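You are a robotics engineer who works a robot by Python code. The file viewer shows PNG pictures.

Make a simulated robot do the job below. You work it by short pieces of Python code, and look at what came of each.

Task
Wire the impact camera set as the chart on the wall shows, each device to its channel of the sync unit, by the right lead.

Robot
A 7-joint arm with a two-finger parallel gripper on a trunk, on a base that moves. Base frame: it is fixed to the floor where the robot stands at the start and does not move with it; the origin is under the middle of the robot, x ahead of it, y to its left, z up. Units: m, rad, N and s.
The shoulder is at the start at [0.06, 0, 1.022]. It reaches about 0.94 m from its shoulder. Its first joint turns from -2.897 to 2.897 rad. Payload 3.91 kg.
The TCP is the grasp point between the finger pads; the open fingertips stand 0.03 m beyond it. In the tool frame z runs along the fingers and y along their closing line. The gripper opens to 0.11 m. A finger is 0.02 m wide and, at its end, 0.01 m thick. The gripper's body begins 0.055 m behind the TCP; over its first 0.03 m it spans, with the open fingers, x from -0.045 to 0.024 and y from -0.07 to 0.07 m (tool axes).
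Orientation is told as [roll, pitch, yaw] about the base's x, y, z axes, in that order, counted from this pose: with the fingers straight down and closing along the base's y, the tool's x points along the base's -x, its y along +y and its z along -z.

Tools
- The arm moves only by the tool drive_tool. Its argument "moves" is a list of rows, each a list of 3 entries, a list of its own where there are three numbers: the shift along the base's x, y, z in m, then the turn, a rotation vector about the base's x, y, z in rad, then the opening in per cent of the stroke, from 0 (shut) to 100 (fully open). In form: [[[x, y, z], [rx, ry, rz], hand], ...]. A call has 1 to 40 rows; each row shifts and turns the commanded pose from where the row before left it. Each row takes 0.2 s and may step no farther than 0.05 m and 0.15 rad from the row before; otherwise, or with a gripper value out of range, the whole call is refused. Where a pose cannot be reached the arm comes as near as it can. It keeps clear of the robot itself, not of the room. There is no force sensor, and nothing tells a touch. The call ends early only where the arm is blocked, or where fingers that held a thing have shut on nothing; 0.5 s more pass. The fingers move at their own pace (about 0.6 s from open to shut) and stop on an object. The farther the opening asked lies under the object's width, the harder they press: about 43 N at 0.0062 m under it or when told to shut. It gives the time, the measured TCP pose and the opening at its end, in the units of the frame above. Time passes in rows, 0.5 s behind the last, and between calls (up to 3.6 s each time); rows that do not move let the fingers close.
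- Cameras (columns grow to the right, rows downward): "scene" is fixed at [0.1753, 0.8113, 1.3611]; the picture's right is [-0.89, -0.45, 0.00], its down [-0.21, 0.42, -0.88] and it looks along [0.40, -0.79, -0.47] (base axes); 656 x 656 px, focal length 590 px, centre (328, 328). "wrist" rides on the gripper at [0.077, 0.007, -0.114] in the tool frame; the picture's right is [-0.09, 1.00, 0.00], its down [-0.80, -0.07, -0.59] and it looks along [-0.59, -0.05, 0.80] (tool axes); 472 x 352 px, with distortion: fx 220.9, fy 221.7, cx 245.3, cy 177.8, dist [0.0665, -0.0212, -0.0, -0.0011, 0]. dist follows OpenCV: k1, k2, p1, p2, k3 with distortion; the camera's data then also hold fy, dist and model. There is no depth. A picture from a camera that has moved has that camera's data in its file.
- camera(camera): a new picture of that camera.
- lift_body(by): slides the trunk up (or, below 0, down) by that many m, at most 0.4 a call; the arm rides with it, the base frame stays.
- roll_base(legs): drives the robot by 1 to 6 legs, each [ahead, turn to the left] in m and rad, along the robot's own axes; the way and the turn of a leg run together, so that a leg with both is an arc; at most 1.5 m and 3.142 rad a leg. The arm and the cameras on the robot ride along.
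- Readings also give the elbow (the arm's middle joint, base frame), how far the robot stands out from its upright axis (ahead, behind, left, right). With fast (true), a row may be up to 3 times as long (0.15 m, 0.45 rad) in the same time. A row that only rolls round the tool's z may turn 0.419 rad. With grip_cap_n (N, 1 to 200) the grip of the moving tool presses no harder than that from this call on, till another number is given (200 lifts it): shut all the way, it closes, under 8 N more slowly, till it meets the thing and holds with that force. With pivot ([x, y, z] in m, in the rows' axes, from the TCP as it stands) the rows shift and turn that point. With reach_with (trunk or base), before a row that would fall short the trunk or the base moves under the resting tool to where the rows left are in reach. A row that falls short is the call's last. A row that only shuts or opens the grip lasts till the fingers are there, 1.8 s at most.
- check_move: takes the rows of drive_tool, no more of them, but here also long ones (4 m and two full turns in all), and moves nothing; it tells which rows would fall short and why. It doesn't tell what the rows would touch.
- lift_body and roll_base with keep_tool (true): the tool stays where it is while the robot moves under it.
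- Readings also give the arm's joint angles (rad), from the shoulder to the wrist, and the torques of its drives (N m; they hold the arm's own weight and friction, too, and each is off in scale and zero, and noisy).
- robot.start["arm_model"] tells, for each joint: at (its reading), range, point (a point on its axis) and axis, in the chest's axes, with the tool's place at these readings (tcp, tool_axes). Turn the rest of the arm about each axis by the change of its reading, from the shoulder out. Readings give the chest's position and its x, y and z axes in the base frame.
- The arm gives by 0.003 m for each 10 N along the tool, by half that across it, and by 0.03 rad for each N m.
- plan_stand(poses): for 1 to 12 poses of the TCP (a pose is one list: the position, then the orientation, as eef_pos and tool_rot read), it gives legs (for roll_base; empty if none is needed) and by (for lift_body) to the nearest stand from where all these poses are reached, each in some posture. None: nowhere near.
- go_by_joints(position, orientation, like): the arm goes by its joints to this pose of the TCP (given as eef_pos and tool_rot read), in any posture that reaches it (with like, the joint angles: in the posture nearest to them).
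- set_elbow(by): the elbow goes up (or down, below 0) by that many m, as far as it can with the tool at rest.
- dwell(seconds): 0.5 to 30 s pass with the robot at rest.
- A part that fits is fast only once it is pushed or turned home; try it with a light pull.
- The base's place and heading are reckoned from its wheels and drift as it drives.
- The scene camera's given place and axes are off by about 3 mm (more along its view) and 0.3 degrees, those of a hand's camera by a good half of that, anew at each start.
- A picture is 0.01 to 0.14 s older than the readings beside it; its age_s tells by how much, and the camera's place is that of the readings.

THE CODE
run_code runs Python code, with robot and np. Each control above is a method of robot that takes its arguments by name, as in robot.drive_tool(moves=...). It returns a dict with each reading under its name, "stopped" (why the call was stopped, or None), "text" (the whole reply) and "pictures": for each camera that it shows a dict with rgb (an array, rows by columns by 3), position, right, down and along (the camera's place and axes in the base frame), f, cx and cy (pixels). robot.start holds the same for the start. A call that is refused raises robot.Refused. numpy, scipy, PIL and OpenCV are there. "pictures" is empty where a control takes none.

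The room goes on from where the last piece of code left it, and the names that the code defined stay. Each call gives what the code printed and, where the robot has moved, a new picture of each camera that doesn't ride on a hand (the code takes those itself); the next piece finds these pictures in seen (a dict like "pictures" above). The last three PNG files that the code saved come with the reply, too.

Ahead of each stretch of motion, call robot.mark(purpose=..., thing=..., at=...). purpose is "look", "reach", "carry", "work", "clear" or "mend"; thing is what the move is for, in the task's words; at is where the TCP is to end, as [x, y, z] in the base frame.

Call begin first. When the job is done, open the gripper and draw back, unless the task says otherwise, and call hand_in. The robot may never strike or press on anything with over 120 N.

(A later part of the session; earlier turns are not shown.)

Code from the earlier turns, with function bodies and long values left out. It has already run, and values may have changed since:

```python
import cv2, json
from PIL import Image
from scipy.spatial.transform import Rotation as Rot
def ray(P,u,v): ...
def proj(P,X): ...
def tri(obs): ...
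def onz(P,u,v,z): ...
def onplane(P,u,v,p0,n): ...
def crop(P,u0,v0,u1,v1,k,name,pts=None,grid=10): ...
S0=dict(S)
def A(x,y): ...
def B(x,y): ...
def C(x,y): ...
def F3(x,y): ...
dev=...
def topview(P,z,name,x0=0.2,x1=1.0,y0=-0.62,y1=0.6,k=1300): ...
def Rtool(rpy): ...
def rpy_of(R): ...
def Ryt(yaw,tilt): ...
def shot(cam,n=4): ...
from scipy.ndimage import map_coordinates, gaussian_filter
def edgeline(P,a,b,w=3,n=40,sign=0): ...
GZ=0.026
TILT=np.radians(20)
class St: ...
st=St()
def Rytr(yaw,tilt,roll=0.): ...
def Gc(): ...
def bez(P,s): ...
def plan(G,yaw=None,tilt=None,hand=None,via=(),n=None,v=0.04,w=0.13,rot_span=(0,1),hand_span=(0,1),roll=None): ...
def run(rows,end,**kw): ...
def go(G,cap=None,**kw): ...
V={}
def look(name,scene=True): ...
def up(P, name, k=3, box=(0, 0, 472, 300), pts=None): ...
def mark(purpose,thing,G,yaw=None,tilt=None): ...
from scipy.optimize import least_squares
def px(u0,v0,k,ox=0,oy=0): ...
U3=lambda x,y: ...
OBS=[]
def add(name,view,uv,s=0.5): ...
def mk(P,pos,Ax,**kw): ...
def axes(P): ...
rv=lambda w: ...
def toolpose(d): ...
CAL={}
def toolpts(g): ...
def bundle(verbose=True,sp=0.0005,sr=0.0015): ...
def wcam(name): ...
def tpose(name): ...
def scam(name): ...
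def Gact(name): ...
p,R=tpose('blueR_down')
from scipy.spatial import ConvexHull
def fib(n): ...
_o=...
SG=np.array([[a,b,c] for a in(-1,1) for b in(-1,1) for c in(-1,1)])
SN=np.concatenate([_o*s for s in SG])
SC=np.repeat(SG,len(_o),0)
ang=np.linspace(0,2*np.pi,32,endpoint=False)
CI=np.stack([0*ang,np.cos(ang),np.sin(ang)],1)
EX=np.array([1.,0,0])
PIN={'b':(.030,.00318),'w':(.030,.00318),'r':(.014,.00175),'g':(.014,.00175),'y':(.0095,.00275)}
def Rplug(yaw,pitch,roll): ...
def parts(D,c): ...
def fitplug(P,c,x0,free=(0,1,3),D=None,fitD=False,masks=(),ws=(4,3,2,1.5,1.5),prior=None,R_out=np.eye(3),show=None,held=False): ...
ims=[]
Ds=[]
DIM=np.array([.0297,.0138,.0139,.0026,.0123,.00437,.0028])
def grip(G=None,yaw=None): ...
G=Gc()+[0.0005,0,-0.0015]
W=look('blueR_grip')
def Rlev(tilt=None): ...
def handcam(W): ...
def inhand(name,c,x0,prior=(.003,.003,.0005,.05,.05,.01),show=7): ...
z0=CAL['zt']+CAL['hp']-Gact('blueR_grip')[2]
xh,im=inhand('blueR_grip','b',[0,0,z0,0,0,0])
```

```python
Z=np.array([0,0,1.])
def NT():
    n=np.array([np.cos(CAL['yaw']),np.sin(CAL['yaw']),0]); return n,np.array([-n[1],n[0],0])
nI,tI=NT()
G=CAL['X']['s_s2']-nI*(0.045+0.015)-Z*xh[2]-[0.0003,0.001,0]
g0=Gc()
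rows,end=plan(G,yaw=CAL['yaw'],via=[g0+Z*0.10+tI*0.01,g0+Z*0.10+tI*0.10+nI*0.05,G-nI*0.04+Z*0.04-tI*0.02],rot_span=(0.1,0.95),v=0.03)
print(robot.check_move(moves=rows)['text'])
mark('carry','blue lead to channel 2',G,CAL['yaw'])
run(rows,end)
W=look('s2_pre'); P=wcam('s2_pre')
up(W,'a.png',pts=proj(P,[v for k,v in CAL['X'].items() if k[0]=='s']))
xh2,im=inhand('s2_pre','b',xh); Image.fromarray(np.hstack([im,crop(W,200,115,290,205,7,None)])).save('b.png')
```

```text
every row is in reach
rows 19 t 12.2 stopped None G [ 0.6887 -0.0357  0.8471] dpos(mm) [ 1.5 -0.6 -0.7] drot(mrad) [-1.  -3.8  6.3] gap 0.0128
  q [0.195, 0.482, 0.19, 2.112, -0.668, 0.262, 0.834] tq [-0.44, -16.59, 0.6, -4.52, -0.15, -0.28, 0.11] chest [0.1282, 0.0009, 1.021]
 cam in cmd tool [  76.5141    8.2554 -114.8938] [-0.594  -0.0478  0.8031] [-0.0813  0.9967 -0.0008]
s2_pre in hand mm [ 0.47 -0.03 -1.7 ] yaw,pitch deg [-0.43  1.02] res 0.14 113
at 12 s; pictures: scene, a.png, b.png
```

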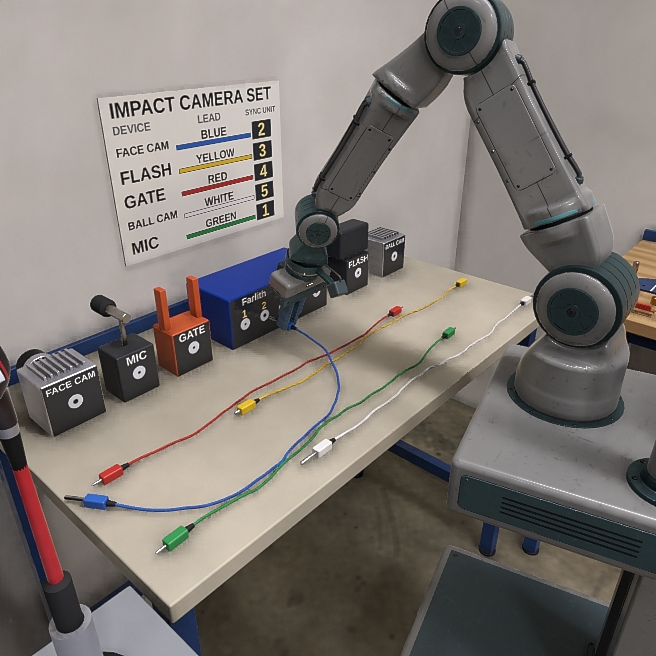

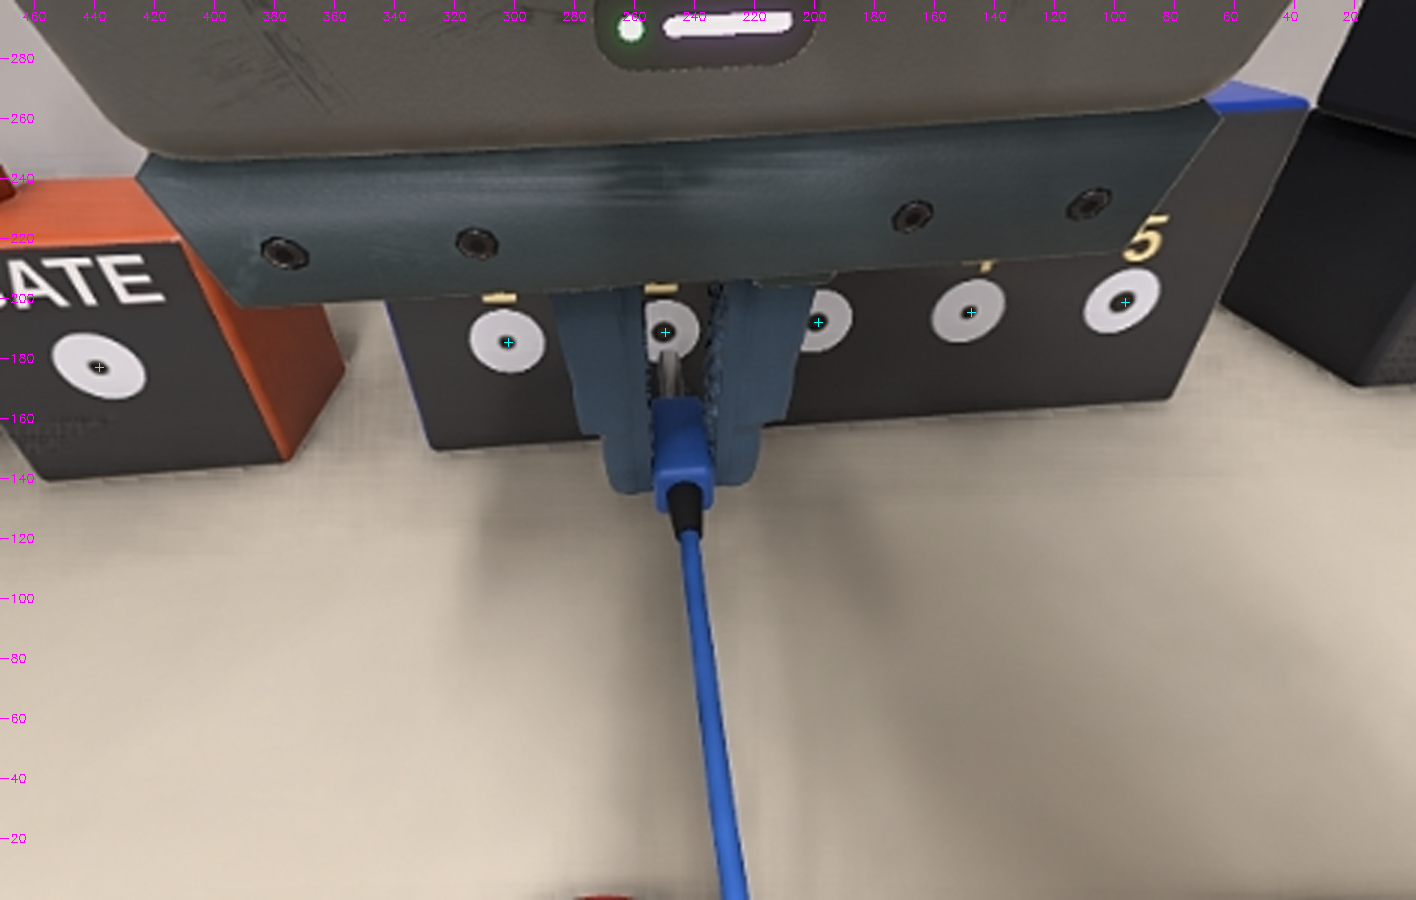

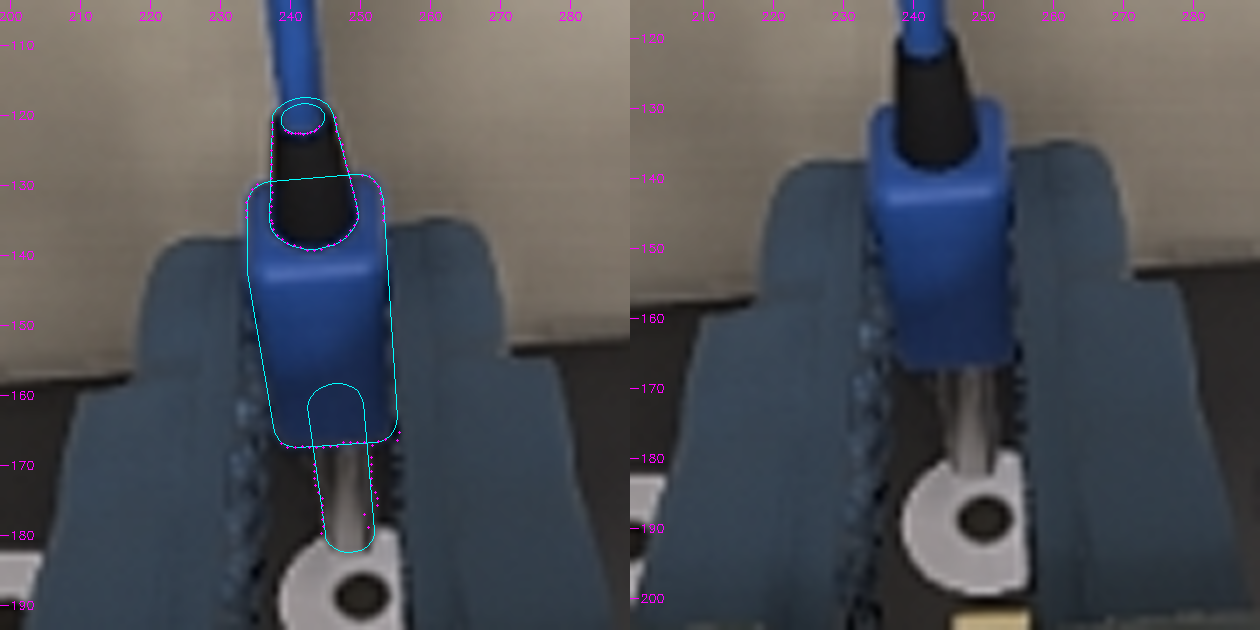

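```python
from scipy import ndimage as ndi
def hole(P,uv,rad=9,k=8):
    u,v=np.round(uv).astype(int)
    if u<rad or v<rad or u>=P['flt'].shape[1]-rad-1 or v>=P['flt'].shape[0]-rad-1: return None
    g=P['flt'][v-rad:v+rad+1,u-rad:u+rad+1].mean(2); g=cv2.resize(g,None,fx=k,fy=k,interpolation=cv2.INTER_CUBIC)
    th=(np.percentile(g,85)+np.percentile(g,2))/2; lab,n=ndi.label(g<th); best=None
    border=set(np.concatenate([lab[0],lab[-1],lab[:,0],lab[:,-1]]))
    for i in range(1,n+1):
        if i in border: continue
        m=lab==i
        if m.sum()<1.5*k*k: continue
        cy,cx=ndi.center_of_mass(m); q=np.array([u-rad+(cx+.5)/k-.5,v-rad+(cy+.5)/k-.5]); d=np.linalg.norm(q-uv)
        if d<5 and(best is None or d<best[0]): best=(d,q,m.sum()/k/k)
    return None if best is None else (best[1],best[2])
def addholes(name,skip=()):
    P=wcam(name); OBS[:]=[o for o in OBS if not(o[1]==name and o[0][0]=='s')]; out=[]
    for k,X in CAL['X'].items():
        if k[0]!='s' or k in skip or (X-P['position'])@P['along']<.03: continue
        uv=proj(P,X)
        if 95<uv[0]<392 and uv[1]>214-(uv[0]-95)*.064: continue
        h=hole(P,uv)
        if h: add(k,name,h[0],.15); out.append((k,(h[0]-uv).round(1).tolist(),round(float(h[1]))))
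    print(out)
addholes('s2_pre')
for i,o in enumerate(OBS):
    if o[1]=='S' and o[0][0]=='s':
        h=hole(S0,o[2],rad=4); print(o[0],None if h is None else (h[0]-o[2]).round(2),end='; ')
        if h: OBS[i]=(o[0],'S',h[0],.2)
add('t_syncR','s2_pre',U3(1172,399),.6); add('t_syncL','s2_pre',U3(431,451),.6); add('t_syncL','S',dev['sync'][0])
add('t_gateR','s2_pre',U3(287,462),.8); add('t_gateR','S',dev['gate'][1]); add('t_gateL','s2_pre',U3(45,481),.8); add('t_gateL','S',dev['gate'][0]); add('t_flashL','s2_pre',U3(1357,387),1)
bundle(); nI,tI=NT()
def rel(name,sock,xh,c):
    # pin tip against the socket: along (+ = inside), left, up in mm; plug's yaw and pitch against the socket's axis
    p,R=tpose(name); G=p+R[:,2]*GZ; Rh=R@Rlev().T; ax=Rh@Rplug(*xh[3:6])@EX; tip=G+Rh@xh[:3]+ax*(.015+PIN[c][0])
    e=tip-CAL['X']['s_'+sock]; e=np.array([e@nI,e@tI,e[2]]); a=np.array([np.arctan2(ax@tI,ax@nI),np.arcsin(ax[2])])
    print(name,'tip-socket mm',(e*1e3).round(2),'yaw,pitch deg',np.degrees(a).round(2)); return e,a
rel('s2_pre','s2',xh,'b');rel('s2_pre','s2',xh2,'b')
print(CAL['zt']+.007-Gact('blueR_grip')[2])
xb=np.array([.0004,0,-.0015,0,0.004,0]); rel('s2_pre','s2',xb,'b')
Q=scam('s2_pre'); p,R=tpose('s2_pre'); Rh=R@Rlev().T
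crop(Q,245,290,315,345,16,'a.png',proj(Q,[Gact('s2_pre')+Rh@(xb[:3]+EX*s) for s in(-.027,.015,.045)]));
```

```text
[('s_gate', [0.3, 0.0], 22), ('s_s1', [0.5, -0.0], 19), ('s_s2', [0.5, 0.0], 42), ('s_s4', [0.9, 0.0], 17), ('s_s5', [1.1, 0.0], 43)]
Traceback (most recent call last):
  File "code19", line 28, in <module>
    h=hole(S0,o[2],rad=4); print(o[0],None if h is None else (h[0]-o[2]).round(2),end='; ')
  File "code19", line 5, in hole
    if u<rad or v<rad or u>=P['flt'].shape[1]-rad-1 or v>=P['flt'].shape[0]-rad-1: return None
                            ~^^^^^^^
KeyError: 'flt'
at 12 s; pictures: none, as the robot has not moved
```

```python
S0['flt']=S0['rgb'].astype(np.float32)
for i,o in enumerate(OBS):
    if o[1]=='S' and o[0][0]=='s':
        h=hole(S0,o[2],rad=4); print(o[0],None if h is None else (h[0]-o[2]).round(2),end='; ')
        if h: OBS[i]=(o[0],'S',h[0],.2)
add('t_syncR','s2_pre',U3(1172,399),.6); add('t_syncL','s2_pre',U3(431,451),.6); add('t_syncL','S',dev['sync'][0])
add('t_gateR','s2_pre',U3(287,462),.8); add('t_gateR','S',dev['gate'][1]); add('t_gateL','s2_pre',U3(45,481),.8); add('t_gateL','S',dev['gate'][0]); add('t_flashL','s2_pre',U3(1357,387),1)
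bundle(); nI,tI=NT()
def rel(name,sock,xh,c):
    # pin tip against the socket: along (+ = inside), left, up in mm; plug's yaw and pitch against the socket's axis
    p,R=tpose(name); G=p+R[:,2]*GZ; Rh=R@Rlev().T; ax=Rh@Rplug(*xh[3:6])@EX; tip=G+Rh@xh[:3]+ax*(.015+PIN[c][0])
    e=tip-CAL['X']['s_'+sock]; e=np.array([e@nI,e@tI,e[2]]); a=np.array([np.arctan2(ax@tI,ax@nI),np.arcsin(ax[2])])
    print(name,'tip-socket mm',(e*1e3).round(2),'yaw,pitch deg',np.degrees(a).round(2)); return e,a
rel('s2_pre','s2',xh,'b');rel('s2_pre','s2',xh2,'b')
print(CAL['zt']+.007-Gact('blueR_grip')[2])
xb=np.array([.0004,0,-.0015,0,0.004,0]); rel('s2_pre','s2',xb,'b')
Q=scam('s2_pre'); p,R=tpose('s2_pre'); Rh=R@Rlev().T
crop(Q,245,290,315,345,16,'a.png',proj(Q,[Gact('s2_pre')+Rh@(xb[:3]+EX*s) for s in(-.027,.015,.045)]));
```

```text
s_face [0.24 0.42]; s_mic [0.13 0.02]; s_gate [0.18 0.27]; s_flash [0.17 0.01]; s_ball [0.19 0.16]; s_s1 [0.13 0.2 ]; s_s2 [0.14 0.15]; s_s3 [0.14 0.07]; s_s4 [0.34 0.04]; s_s5 [0.28 0.16]; cost 22.3 n 135
mount mm [ 3.87  0.64 -2.9 ] [0.54 0.35 1.66] deg [ 0.1  -0.15  0.03] [0.07 0.14 0.08]
scene mm [ 3.5  3.4 -1.6] deg [-0.1   0.14 -0.04] K [-0.0008  0.0124  0.1049 -0.0007]
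zt,hp,hs,yaw,d,pitch [ 0.803   0.0063  0.0428 -0.2579  0.7357  0.05  ] -14.78 [1.77 0.6  0.5  1.82 0.83 0.19]
finger [0.0096 0.0006 0.0281] [ 0.0242 -0.0663  0.0247  0.045 ]
blueR_down rms 0.26 [] [-0.6  0.1 -0.1  0.5  0.1  0.2]
blueR_hover rms 0.2 [] [0.5 0.2 0.1 0.1 0.  1.2]
rolled rms 0.13 [] [ 0.3 -0.2  0.  -0.3 -0.9 -0.5]
s2_pre rms 0.14 [] [-0.2 -0.1  0.1 -0.3  0.  -0.6]
start rms 0.18 [] [-0.9  0.1 -0.1 -0.3  0.4  0.2]
S rms 0.23 [] 
s2_pre tip-socket mm [-14.18   0.04   0.15] yaw,pitch deg [0.68 0.77]
s2_pre tip-socket mm [-14.07  -0.55   0.46] yaw,pitch deg [-0.11  1.18]
-0.00010867490626198517
s2_pre tip-socket mm [-14.14  -0.18   0.04] yaw,pitch deg [0.32 0.39]
at 12 s; pictures: a.png
```

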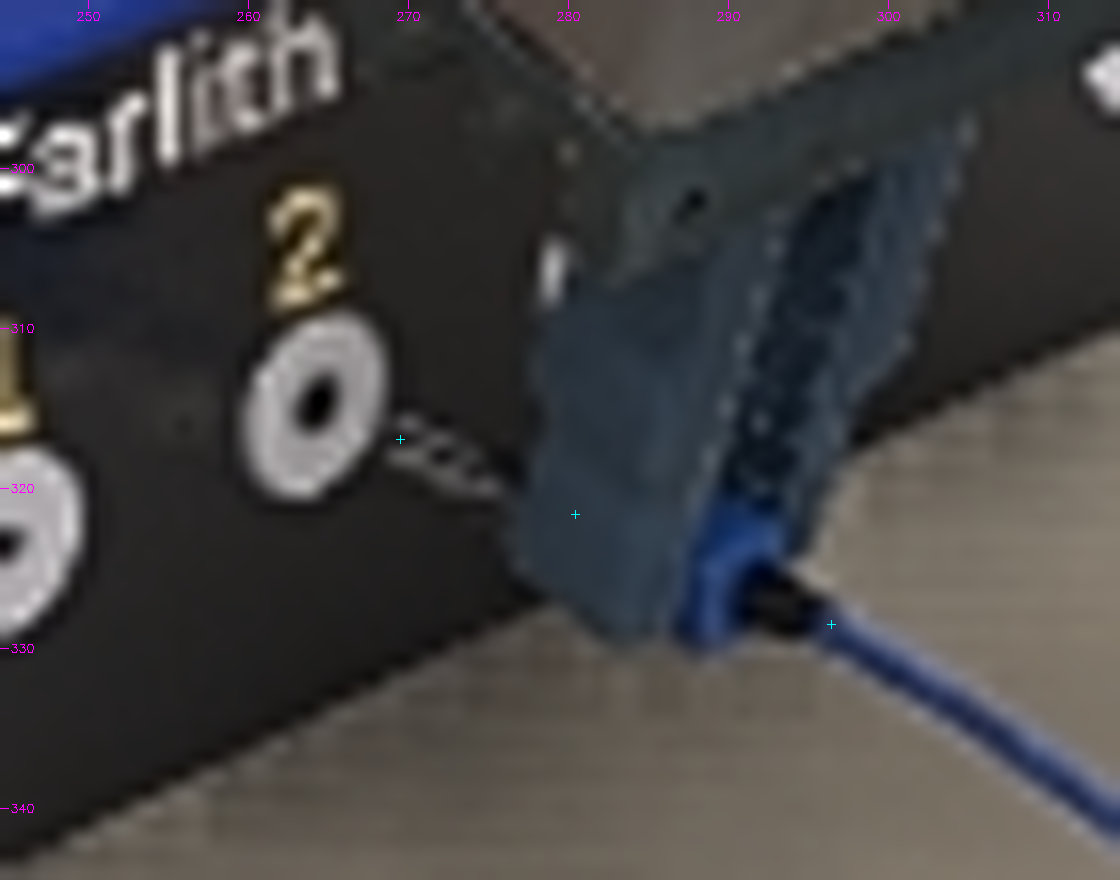

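```python
for v in('blueR_hover','blueR_down'):
  for c in 'gbr':
    a,b=CAL['X'][f'p_{c}Rtip'],CAL['X'][f'p_{c}Rboot']; d=(a-b)/np.linalg.norm(a-b); ce=b+d*.027; ce[2]=CAL['zt']+CAL['hp']
    x,rms,n,im=fitplug(wcam(v),c,[*ce,np.arctan2(d[1],d[0]),0,0],ws=(2,1.5,1.5))
    add(f'p_{c}Rc',v,proj(wcam(v),x[:3]),.15)
    x2,rms,n,im=fitplug(wcam(v),c,x[:6],free=(0,1,2,3),D=np.array([.030,.014,.014,.0026,.012,.0044,.0028]),ws=(2,1.5,1.5))
    x3,rms,n,im=fitplug(wcam(v),c,x[:6],free=(0,1,3,4),ws=(2,1.5,1.5))
    print(v,c,x[:3],x2[:3],np.degrees(x3[4]).round(2))
for c in 'gr':
    a,b=CAL['X'][f'p_{c}Rtip'],CAL['X'][f'p_{c}Rboot']; d=(a-b)/np.linalg.norm(a-b); ce=b+d*.027; ce[2]=CAL['zt']+CAL['hp']
    x,rms,n,im=fitplug(wcam('blueR_grip'),c,[*ce,np.arctan2(d[1],d[0]),0,0],ws=(3,2,1.5,1.5)); add(f'p_{c}Rc','blueR_grip',proj(wcam('blueR_grip'),x[:3]),.15); print(x[:3],rms)
bundle(False); nI,tI=NT()
z0=CAL['zt']+CAL['hp']-Gact('blueR_grip')[2]; print(z0)
xh,im=inhand('blueR_grip','b',[0,0,z0,0,0,0],prior=(.003,.003,.0002,.005,.005,.01))
xh2,im=inhand('s2_pre','b',[0,0,z0,0,0,0],prior=(.003,.003,.0002,.005,.005,.01))
rel('s2_pre','s2',xh,'b');rel('s2_pre','s2',xh2,'b');
print([(k,round(float(X@nI-CAL['d'])*1e3,1)) for k,X in CAL['X'].items() if k[0]=='t'])
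```

```text
blueR_hover g [ 0.4234 -0.2108  0.8094] [ 0.4226 -0.2113  0.8081] -0.18
blueR_hover b [ 0.4846 -0.2561  0.8094] [ 0.4839 -0.2577  0.807 ] -0.24
blueR_hover r [ 0.5519 -0.2539  0.8094] [ 0.552  -0.2549  0.8079] -0.05
blueR_down g [ 0.4239 -0.2109  0.8094] [ 0.4229 -0.2116  0.8082] -0.73
blueR_down b [ 0.4849 -0.2558  0.8094] [ 0.4845 -0.2568  0.8083] -0.29
blueR_down r [ 0.5517 -0.2536  0.8094] [ 0.5521 -0.255   0.808 ] -0.28
[ 0.4244 -0.2103  0.8094] 0.14115550321473014
[ 0.5524 -0.2529  0.8094] 0.11802683545138386
cost 101.9 n 145
mount mm [0.32 0.48 0.04] [0.85 0.4  1.67] deg [ 0.03  0.02 -0.03] [0.08 0.14 0.09]
scene mm [ 0.7  1.3 -0.6] deg [0.   0.05 0.05] K [-0.0081  0.1428  0.1047 -0.0009]
zt,hp,hs,yaw,d,pitch [ 0.8029  0.0068  0.0429 -0.2591  0.7355  0.0498] -14.85 [1.81 0.59 0.52 2.17 0.98 0.23]
finger [ 0.0093 -0.0009  0.0261] [ 0.0201 -0.0628  0.0251  0.0457]
-0.001225540803172942
blueR_grip in hand mm [ 2.2   0.05 -1.33] yaw,pitch deg [0.38 0.02] res 0.1 107
s2_pre in hand mm [ 2.21  0.09 -1.31] yaw,pitch deg [-0.32  0.21] res 0.13 112
s2_pre tip-socket mm [-13.72  -0.15   0.48] yaw,pitch deg [0.5  0.21]
s2_pre tip-socket mm [-13.71  -0.66   0.65] yaw,pitch deg [-0.2   0.41]
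[('t_ballL', 0.8), ('t_ballR', 1.6), ('t_flashL', 1.8), ('t_flashR', 1.2), ('t_gateL', 2.3), ('t_gateR', 2.4), ('t_syncL', 1.7), ('t_syncR', 2.2)]
at 12 s; pictures: none, as the robot has not moved
```

```python
import scipy.optimize as so, time
def least_squares(f,x0,**kw):
    if not(isinstance(kw.get('x_scale'),str)): return so.least_squares(f,x0,**kw)
    x=x0.copy()
    for it in range(7):
        r=f(x); J=np.empty((len(r),len(x)))
        for j in range(len(x)):
            y=x.copy(); y[j]+=1e-7; J[:,j]=(f(y)-r)/1e-7
        w=np.ones(len(r)) if it<2 else (1+(r/2)**2)**-.25
        Jw=J*w[:,None]; s=np.linalg.norm(Jw,axis=0)+1e-12
        dx=np.linalg.lstsq(Jw/s,-r*w,rcond=None)[0]/s; x=x+dx
        if it>2 and np.linalg.norm(Jw@dx)<.1: break
    o=St(); o.x=x; o.fun=f(x); o.jac=Jw; o.cost=.5*(o.fun**2).sum(); return o
t=time.time(); bundle(); nI,tI=NT(); print(time.time()-t)
z0=CAL['zt']+CAL['hp']-Gact('blueR_grip')[2]; print(z0)
xh,im=inhand('blueR_grip','b',[0,0,z0,0,0,0],prior=(.003,.003,.0002,.005,.005,.01))
xh2,im=inhand('s2_pre','b',[0,0,z0,0,0,0],prior=(.003,.003,.0002,.005,.005,.01))
rel('s2_pre','s2',xh,'b');rel('s2_pre','s2',xh2,'b');
```

```text
cost 26.9 n 145
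mount mm [ 3.85  0.65 -2.64] [0.49 0.34 1.46] deg [ 0.09 -0.15  0.03] [0.07 0.13 0.07]
scene mm [ 3.3  3.6 -1.8] deg [-0.09  0.13 -0.02] K [-0.0005  0.0337  0.1024 -0.0007]
zt,hp,hs,yaw,d,pitch [ 0.8026  0.0063  0.0428 -0.2579  0.7359  0.05  ] -14.78 [1.57 0.58 0.49 1.77 0.78 0.18]
finger [0.0096 0.0006 0.0283] [ 0.0241 -0.066   0.0247  0.045 ]
blueR_down rms 0.25 [] [-0.3  0.4  0.   0.8  0.2  0.2]
blueR_grip rms 0.03 [] [-0.4 -0.3  0.1 -0.2 -0.3 -0.5]
blueR_hover rms 0.2 [] [ 0.8  0.2 -0.1  0.1 -0.1  1.6]
rolled rms 0.13 [] [ 0.3 -0.2  0.  -0.4 -1.  -0.4]
s2_pre rms 0.14 [] [-0.1 -0.1 -0.  -0.3  0.1 -0.5]
start rms 0.19 [] [-0.9  0.  -0.1 -0.3  0.3  0.2]
S rms 0.23 [] 
0.25008058547973633
-0.0014048315946773027
blueR_grip in hand mm [ 0.47 -0.07 -1.34] yaw,pitch deg [0.37 0.78] res 0.11 110
s2_pre in hand mm [ 0.5  -0.03 -1.32] yaw,pitch deg [-0.4   1.07] res 0.11 112
s2_pre tip-socket mm [-14.27   0.04   0.95] yaw,pitch deg [0.69 0.94]
s2_pre tip-socket mm [-14.24  -0.52   1.21] yaw,pitch deg [-0.07  1.23]
at 12 s; pictures: none, as the robot has not moved
```

```python
mark('work','blue lead into channel 2',Gc()+nI*0.045)
go(Gc()+nI*0.0193+tI*0.0002-Z*0.0007,n=5)
W=look('s2_in1'); addholes('s2_in1',skip=('s_s2',)); bundle(False); nI,tI=NT()
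xb=np.array([.0005,0,-.0013,0,0.008,0])
xh2,im=inhand('s2_in1','b',xb,prior=(.003,.003,.0002,.005,.005,.01)); rel('s2_in1','s2',xb,'b')
Image.fromarray(np.hstack([im,crop(W,200,115,290,205,7,None)])).save('a.png')
```

```text
rows 5 t 13.8 stopped None G [ 0.7074 -0.0404  0.8464] dpos(mm) [0.9 0.7 1. ] drot(mrad) [-1.  -3.8  6.3] gap 0.0128
  q [0.246, 0.522, 0.243, 2.049, -0.693, 0.3, 0.834] tq [-0.56, -16.94, 0.37, -4.91, 0.24, -0.15, -0.02] chest [0.1282, 0.001, 1.0213]
 cam in cmd tool [  75.9935    7.095  -115.7685] [-0.5944 -0.0473  0.8028] [-0.0819  0.9966 -0.0018]
[('s_gate', [1.2, 1.1], 25), ('s_s1', [0.3, 1.0], 21), ('s_s3', [-0.1, 1.0], 38), ('s_s4', [-0.2, 1.0], 20), ('s_s5', [-0.3, 1.0], 49)]
cost 28.9 n 155
mount mm [ 3.89  0.63 -2.74] [0.49 0.33 1.42] deg [ 0.1  -0.17  0.04] [0.07 0.13 0.07]
scene mm [ 3.2  3.6 -1.8] deg [-0.09  0.1  -0.03] K [-0.0006 -0.0342  0.1039 -0.0006]
zt,hp,hs,yaw,d,pitch [ 0.8031  0.0061  0.0428 -0.2581  0.7357  0.05  ] -14.79 [1.53 0.57 0.48 1.63 0.74 0.18]
finger [0.0096 0.0006 0.0282] [ 0.0242 -0.0663  0.0247  0.0449]
s2_in1 in hand mm [ 0.4  -0.   -1.22] yaw,pitch deg [-0.24  0.78] res 0.1 110
s2_in1 tip-socket mm [4.98 0.13 0.15] yaw,pitch deg [0.33 0.61]
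at 14 s; pictures: scene, a.png
```

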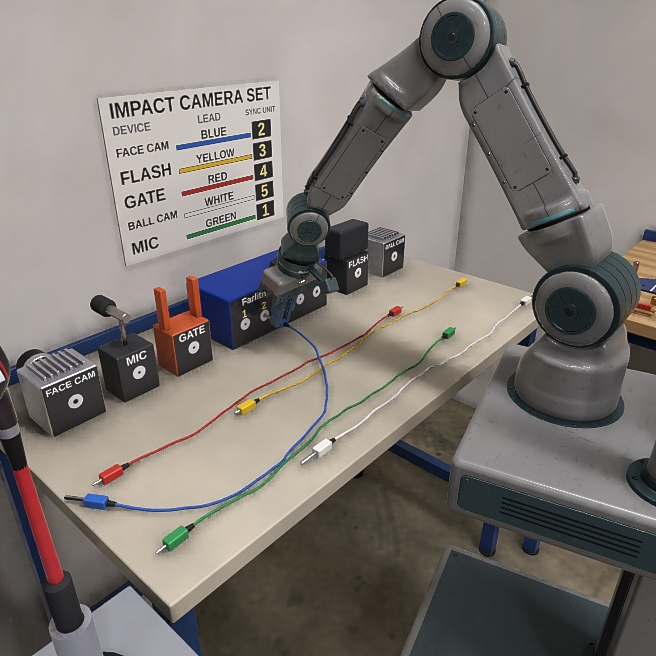

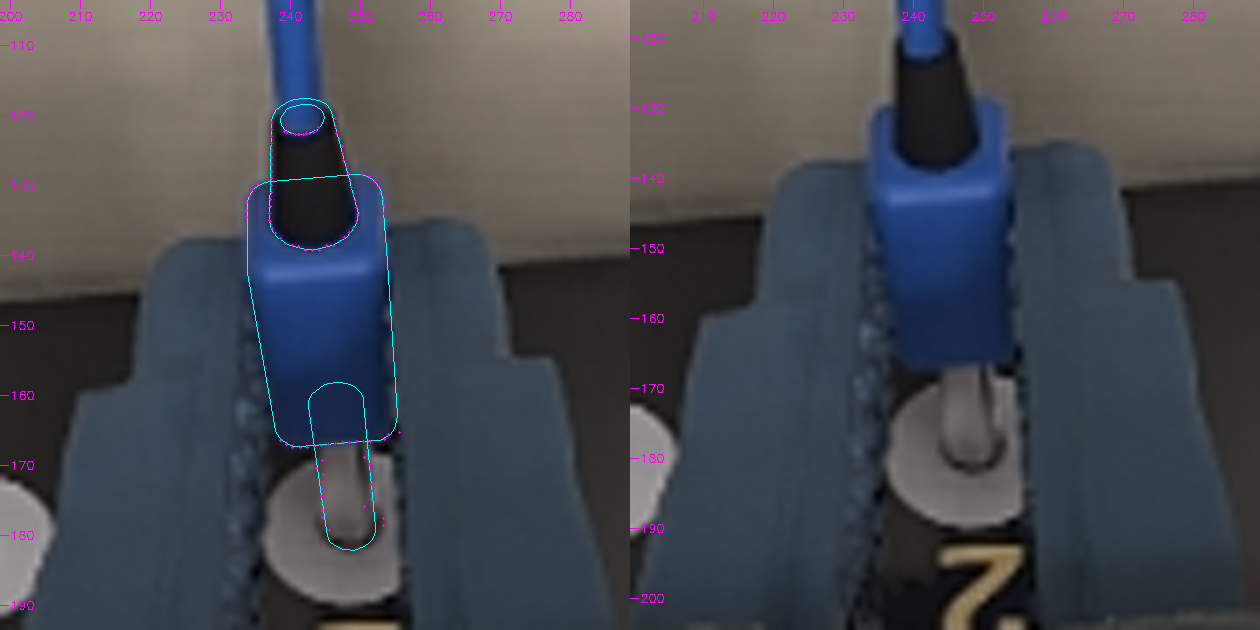

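```python
AM=robot.start['arm_model']
def fk(q):
    pts=np.array(AM['point'],float); ax=np.array(AM['axis'],float); ax/=np.linalg.norm(ax,axis=1)[:,None]; tcp=np.array(AM['tcp'],float); Rt=np.array(AM['tool_axes'],float).T
    for i in range(7):
        Ri=rv(ax[i]*(q[i]-AM['at'][i])); pts[i+1:]=(pts[i+1:]-pts[i])@Ri.T+pts[i]; ax[i+1:]=ax[i+1:]@Ri.T; tcp=Ri@(tcp-pts[i])+pts[i]; Rt=Ri@Rt
    return pts,ax,tcp,Rt
def gravA(q):
    pts,ax,tcp,Rt=fk(q); A=np.zeros((7,3))
    for m,(pt,nj) in enumerate([(pts[3],3),(pts[5],5),(tcp,7)]):
        for j in range(nj): A[j,m]=np.cross(ax[j],pt-pts[j])[2]*9.81
    return A
def force(r,ref):
    free=[V[k]['r'] for k in V if k.endswith(('hover','pre','down')) or k=='rolled']
    m=np.linalg.lstsq(np.vstack([gravA(x['joint angles']) for x in free]),np.concatenate([x['joint torques'] for x in free]),rcond=None)[0]
    dt=np.array(r['joint torques'])-gravA(r['joint angles'])@m-np.array(ref['joint torques'])+gravA(ref['joint angles'])@m
    pts,ax,tcp,Rt=fk(r['joint angles']); J=np.cross(ax,tcp+Rt[:,2]*GZ-pts); F=np.linalg.lstsq(J,dt,rcond=None)[0]
    F=np.array([F@nI,F@tI,F[2]]); print('force on plug N (in,left,up)',F.round(1)); return F
go(Gc()+nI*0.027,n=7)
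W=look('s2_in2'); addholes('s2_in2',skip=('s_s2',)); bundle(False); nI,tI=NT()
xh2,im=inhand('s2_in2','b',xb,prior=(.003,.003,.0002,.005,.005,.01)); rel('s2_in2','s2',xb,'b'); force(st.r,V['s2_in1']['r']); force(st.r,V['s2_pre']['r'])
Image.fromarray(np.hstack([im,crop(W,200,115,290,205,7,None)])).save('a.png'); up(W,'b.png');
```

```text
rows 7 t 15.7 stopped None G [ 0.7335 -0.0473  0.8464] dpos(mm) [-2.3  2.5  0.6] drot(mrad) [1.5 5.9 1.3] gap 0.0128
  q [0.281, 0.569, 0.283, 1.96, -0.66, 0.358, 0.782] tq [1.46, -17.07, -0.17, -8.13, -0.64, -1.24, 0.12] chest [0.129, -0.0004, 1.0211]
 cam in cmd tool [  78.3167    8.529  -117.4654] [-0.5892 -0.0534  0.8063] [-0.0864  0.9963  0.0028]
[('s_s1', [0.5, 0.3], 26), ('s_s3', [0.6, 0.4], 44), ('s_s4', [0.7, 0.3], 23), ('s_s5', [0.8, 0.3], 58)]
cost 29.3 n 163
mount mm [ 3.92  0.61 -2.95] [0.49 0.33 1.41] deg [ 0.1  -0.17  0.04] [0.06 0.13 0.07]
scene mm [ 3.1  3.8 -1.6] deg [-0.1   0.1  -0.03] K [-0.0007 -0.0681  0.0857 -0.0007]
zt,hp,hs,yaw,d,pitch [ 0.8033  0.0061  0.0428 -0.258   0.7358  0.05  ] -14.78 [1.51 0.57 0.48 1.54 0.71 0.17]
finger [0.0096 0.0006 0.028 ] [ 0.0244 -0.0666  0.0246  0.0448]
s2_in2 in hand mm [ 0.06 -0.04 -0.95] yaw,pitch deg [-0.32  0.5 ] res 0.09 96
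s2_in2 tip-socket mm [28.05  0.18  0.1 ] yaw,pitch deg [0.03 0.17]
force on plug N (in,left,up) [ 9.5 -0.9 -4.5]
force on plug N (in,left,up) [10.5 -1.1 -5.6]
at 16 s; pictures: scene, a.png, b.png
```

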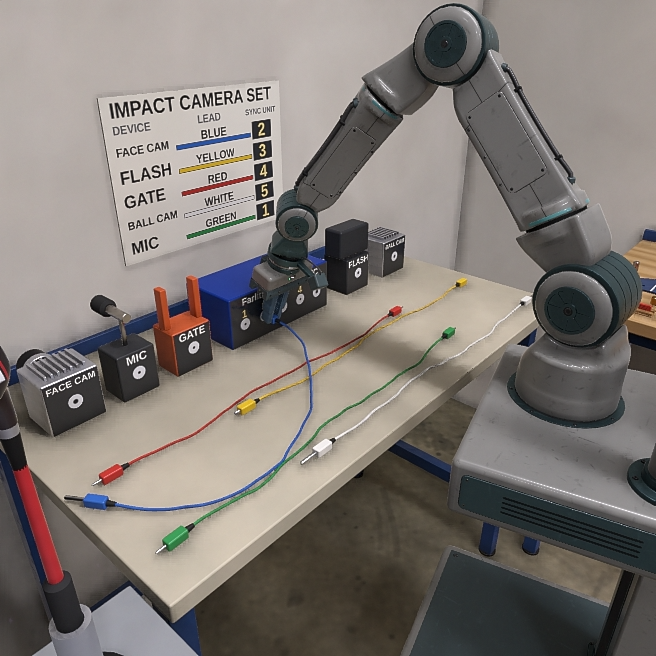

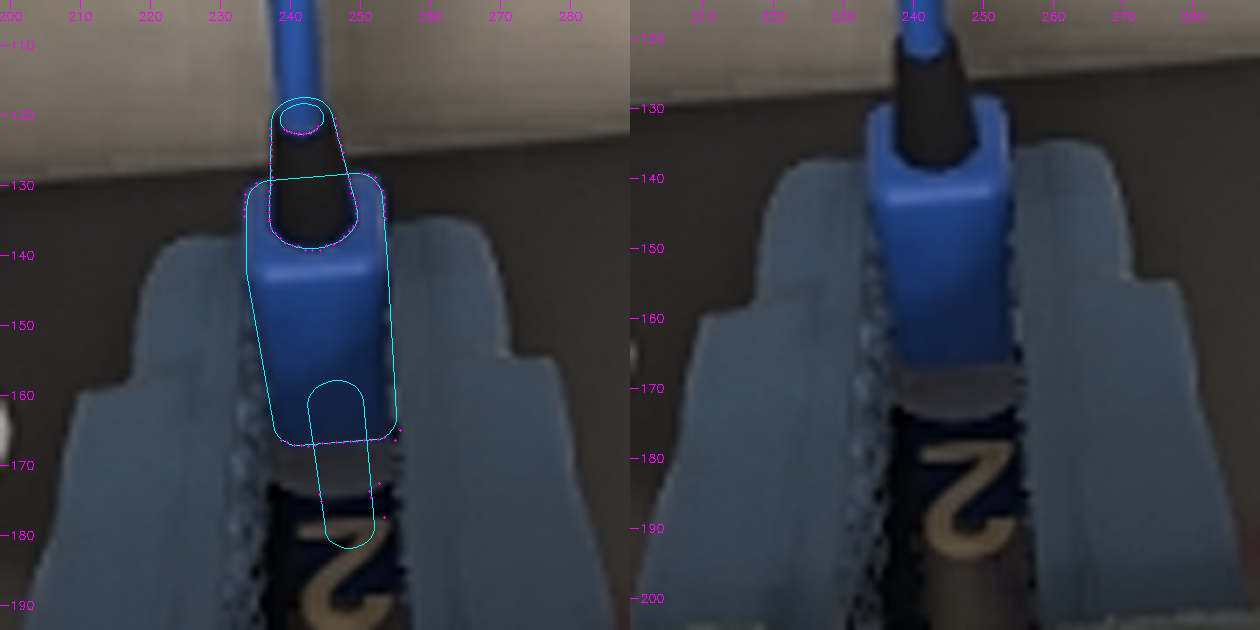

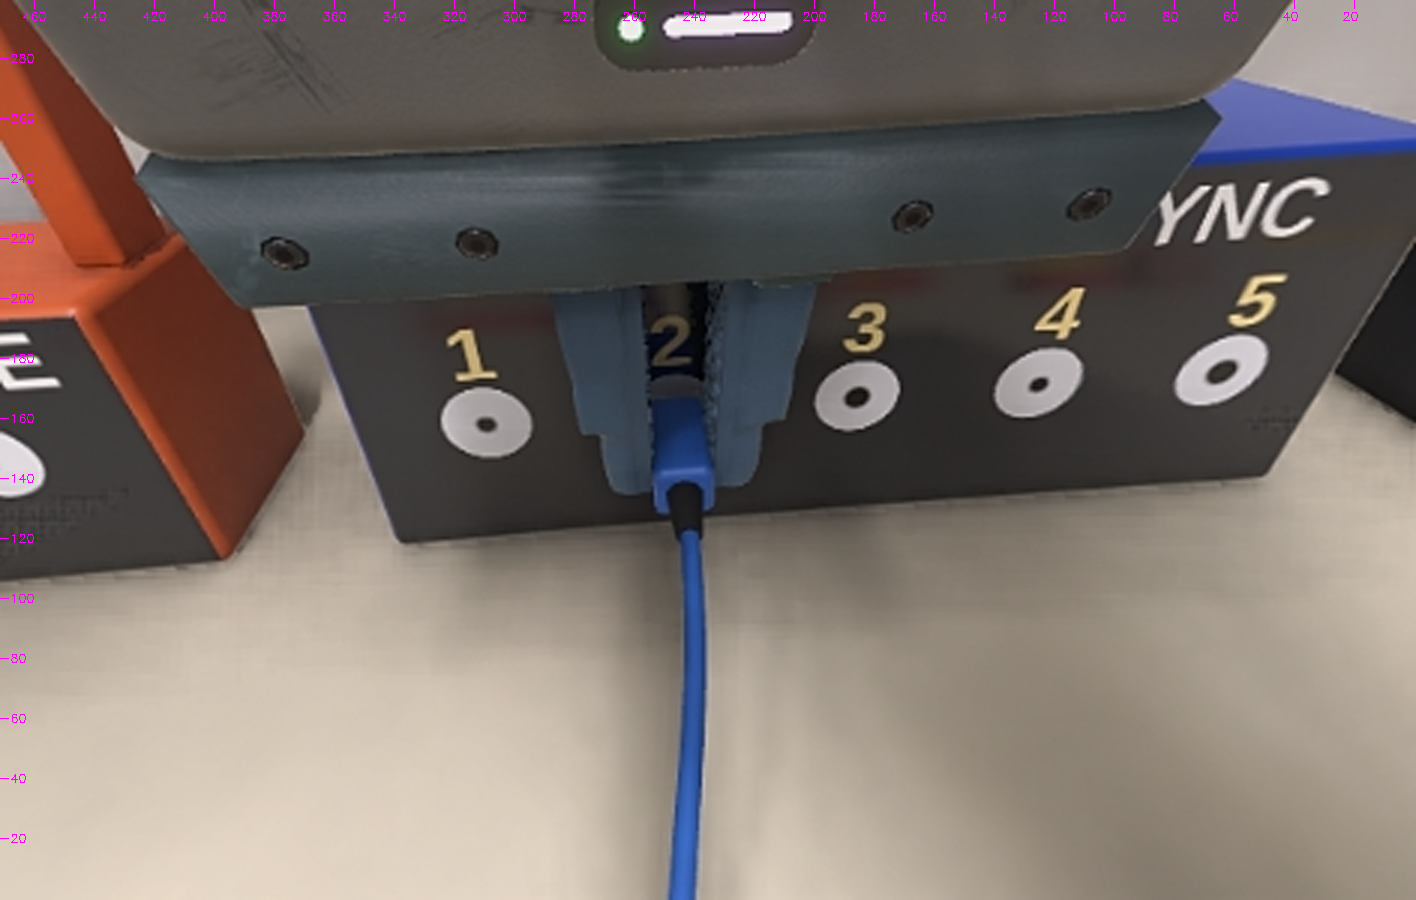

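```python
import io, contextlib
def quiet(f,*a,**k):
    with contextlib.redirect_stdout(io.StringIO()): return f(*a,**k)
def check(name,sock,c,xb,ref=None,skip=True,scene=True):
    global nI,tI
    W=quiet(look,name,scene); addholes(name,skip=tuple('s_'+s for s in DONE)+(('s_'+sock,) if skip else ())); quiet(bundle,False); nI,tI=NT()
    x,im=inhand(name,c,xb,prior=(.003,.003,.0002,.005,.005,.01)); x[3]=0; e,a=rel(name,sock,x,c); print('body gap mm',round((PIN[c][0]-e[0])*1e3,2))
    if ref: force(st.r,V[ref]['r'])
    Image.fromarray(np.hstack([im[::-1,::-1],up(W,None,7,(175,115,315,205))])).save('a.png'); return e,a,x
DONE=[]
go(Gc()+nI*0.004+Z*0.0015,n=3)
check('s2_in3','s2','b',xh2,'s2_in1');
```

```text
rows 3 t 16.4 stopped None G [ 0.7374 -0.0483  0.8479] dpos(mm) [-4.1  2.8 -0.9] drot(mrad) [-0.6 12.6 -1. ] gap 0.0128
  q [0.291, 0.576, 0.293, 1.948, -0.651, 0.374, 0.768] tq [2.43, -19.82, -0.03, -10.91, -0.85, -1.87, 0.09] chest [0.129, -0.0003, 1.0211]
[('s_s1', [0.3, -0.1], 26), ('s_s3', [0.5, 0.0], 44), ('s_s4', [0.5, 0.1], 23), ('s_s5', [0.5, 0.2], 58)]
s2_in3 in hand mm [ 0.06  0.36 -0.87] yaw,pitch deg [0.93 0.6 ] res 0.13 96
s2_in3 tip-socket mm [29.92  0.52  0.41] yaw,pitch deg [-0.02 -0.15]
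body gap mm 0.08
force on plug N (in,left,up) [12.8 -1.5 -0.6]
at 16 s; pictures: scene, a.png
```

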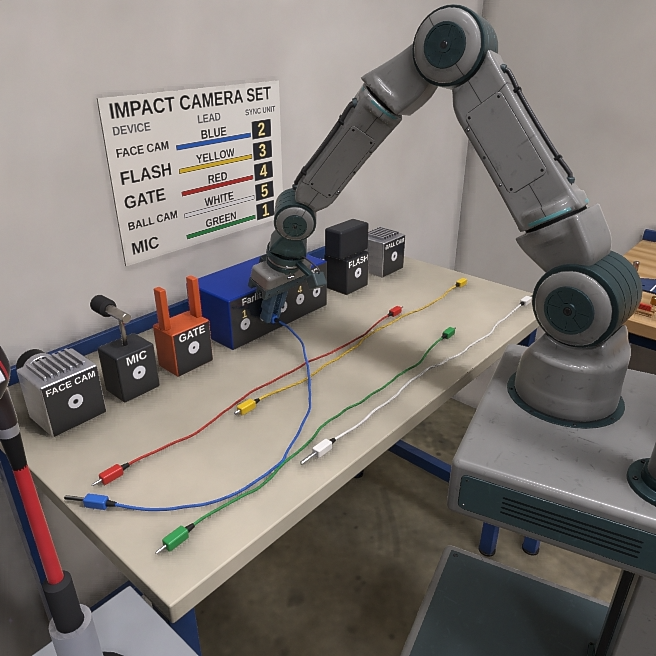

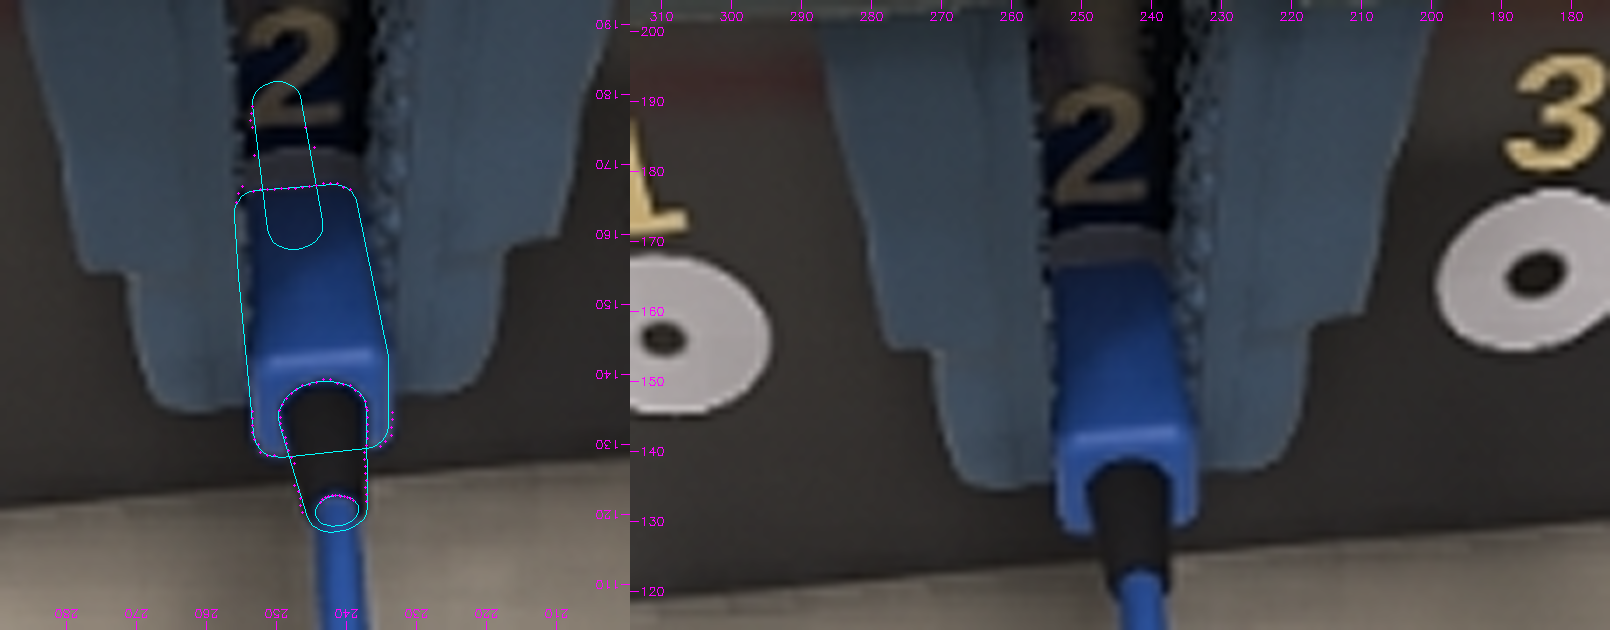

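```python
go(Gc()+nI*0.003+Z*0.0003,n=2)
check('s2_in4','s2','b',xh2,'s2_in1');
```

```text
rows 2 t 17.0 stopped None G [ 0.7403 -0.0491  0.8482] dpos(mm) [-6.9  3.5 -1. ] drot(mrad) [-0.5 16.7  1.6] gap 0.0128
  q [0.293, 0.579, 0.298, 1.943, -0.646, 0.38, 0.763] tq [2.82, -20.65, -0.56, -13.41, -1.19, -2.82, 0.07] chest [0.1269, -0.0, 1.0222]
[('s_s1', [-0.8, -0.9], 26), ('s_s3', [-0.6, -0.7], 43), ('s_s4', [-0.6, -0.7], 22), ('s_s5', [-0.6, -0.6], 58)]
s2_in4 in hand mm [-0.03  0.34 -0.89] yaw,pitch deg [0.94 0.59] res 0.14 98
s2_in4 tip-socket mm [29.82  0.47  0.36] yaw,pitch deg [-0.   -0.38]
body gap mm 0.18
force on plug N (in,left,up) [18.4 -1.4 -1. ]
at 17 s; pictures: scene, a.png
```

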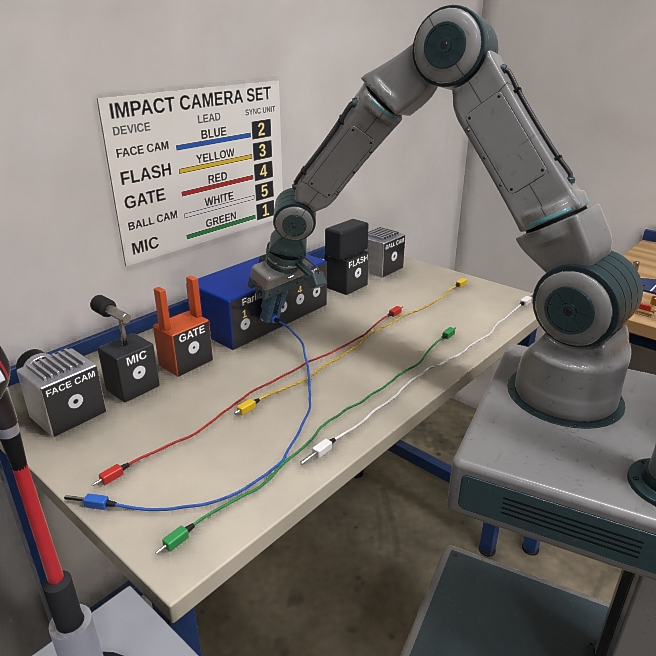

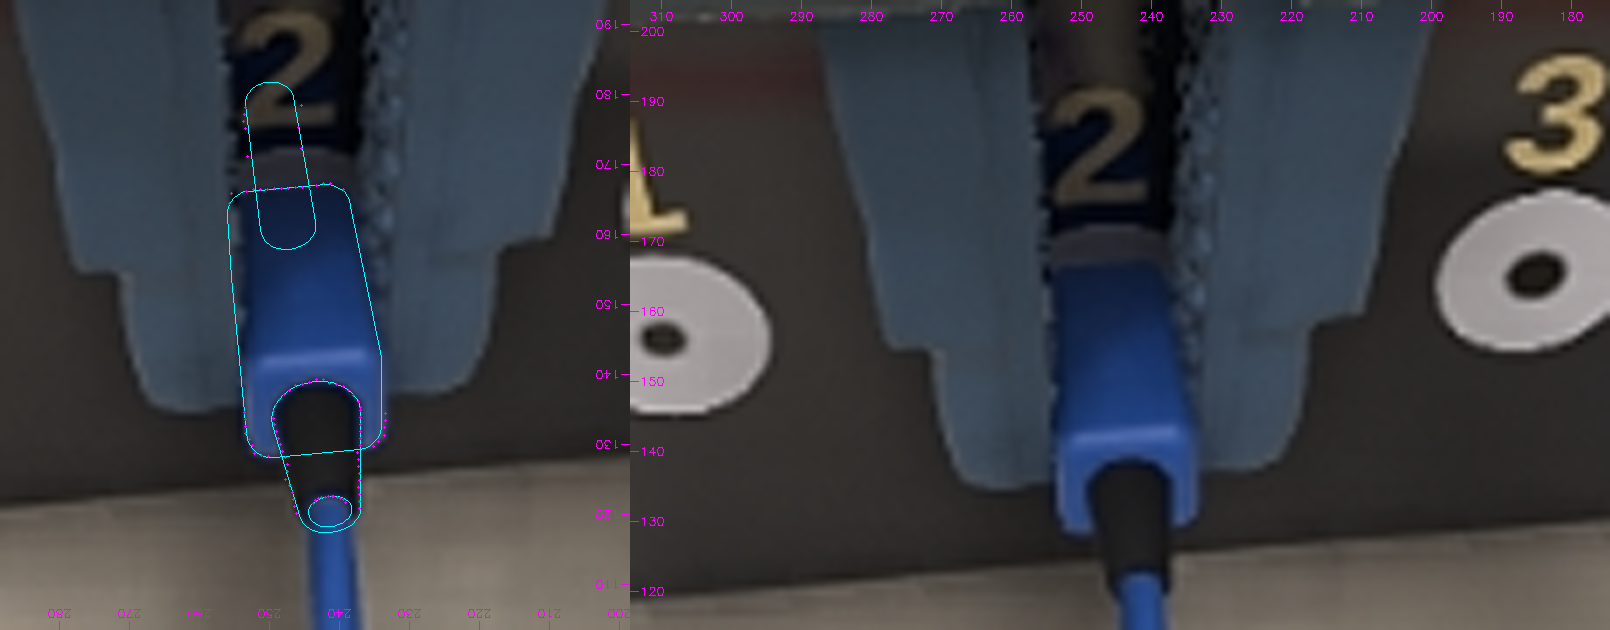

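```python
G=Gc()-nI*0.0102-Z*0.002
mark('work','blue lead in channel 2, light pull',G)
go(G,n=3)
check('s2_pull','s2','b',xh2,'s2_in1');
Q=scam('s2_pull'); topview(Q,CAL['zt']+.005,'b.png');
```

```text
rows 3 t 17.8 stopped None G [ 0.7304 -0.0465  0.8462] dpos(mm) [2.6 1.6 1. ] drot(mrad) [ 1.1 -3.3  3. ] gap 0.0128
  q [0.276, 0.567, 0.272, 1.965, -0.663, 0.342, 0.785] tq [0.93, -17.04, -0.09, -3.35, -0.09, 0.72, 0.14] chest [0.1298, 0.0002, 1.0219]
[('s_s1', [0.5, -0.3], 26), ('s_s3', [0.2, -0.2], 45), ('s_s4', [0.0, -0.2], 23), ('s_s5', [-0.1, -0.1], 59)]
s2_pull in hand mm [ 0.    0.29 -0.91] yaw,pitch deg [0.79 0.53] res 0.13 94
s2_pull tip-socket mm [29.71  0.43  0.65] yaw,pitch deg [0.08 0.67]
body gap mm 0.29
force on plug N (in,left,up) [-3.1 -2.5 -0.5]
at 18 s; pictures: scene, a.png, b.png
```

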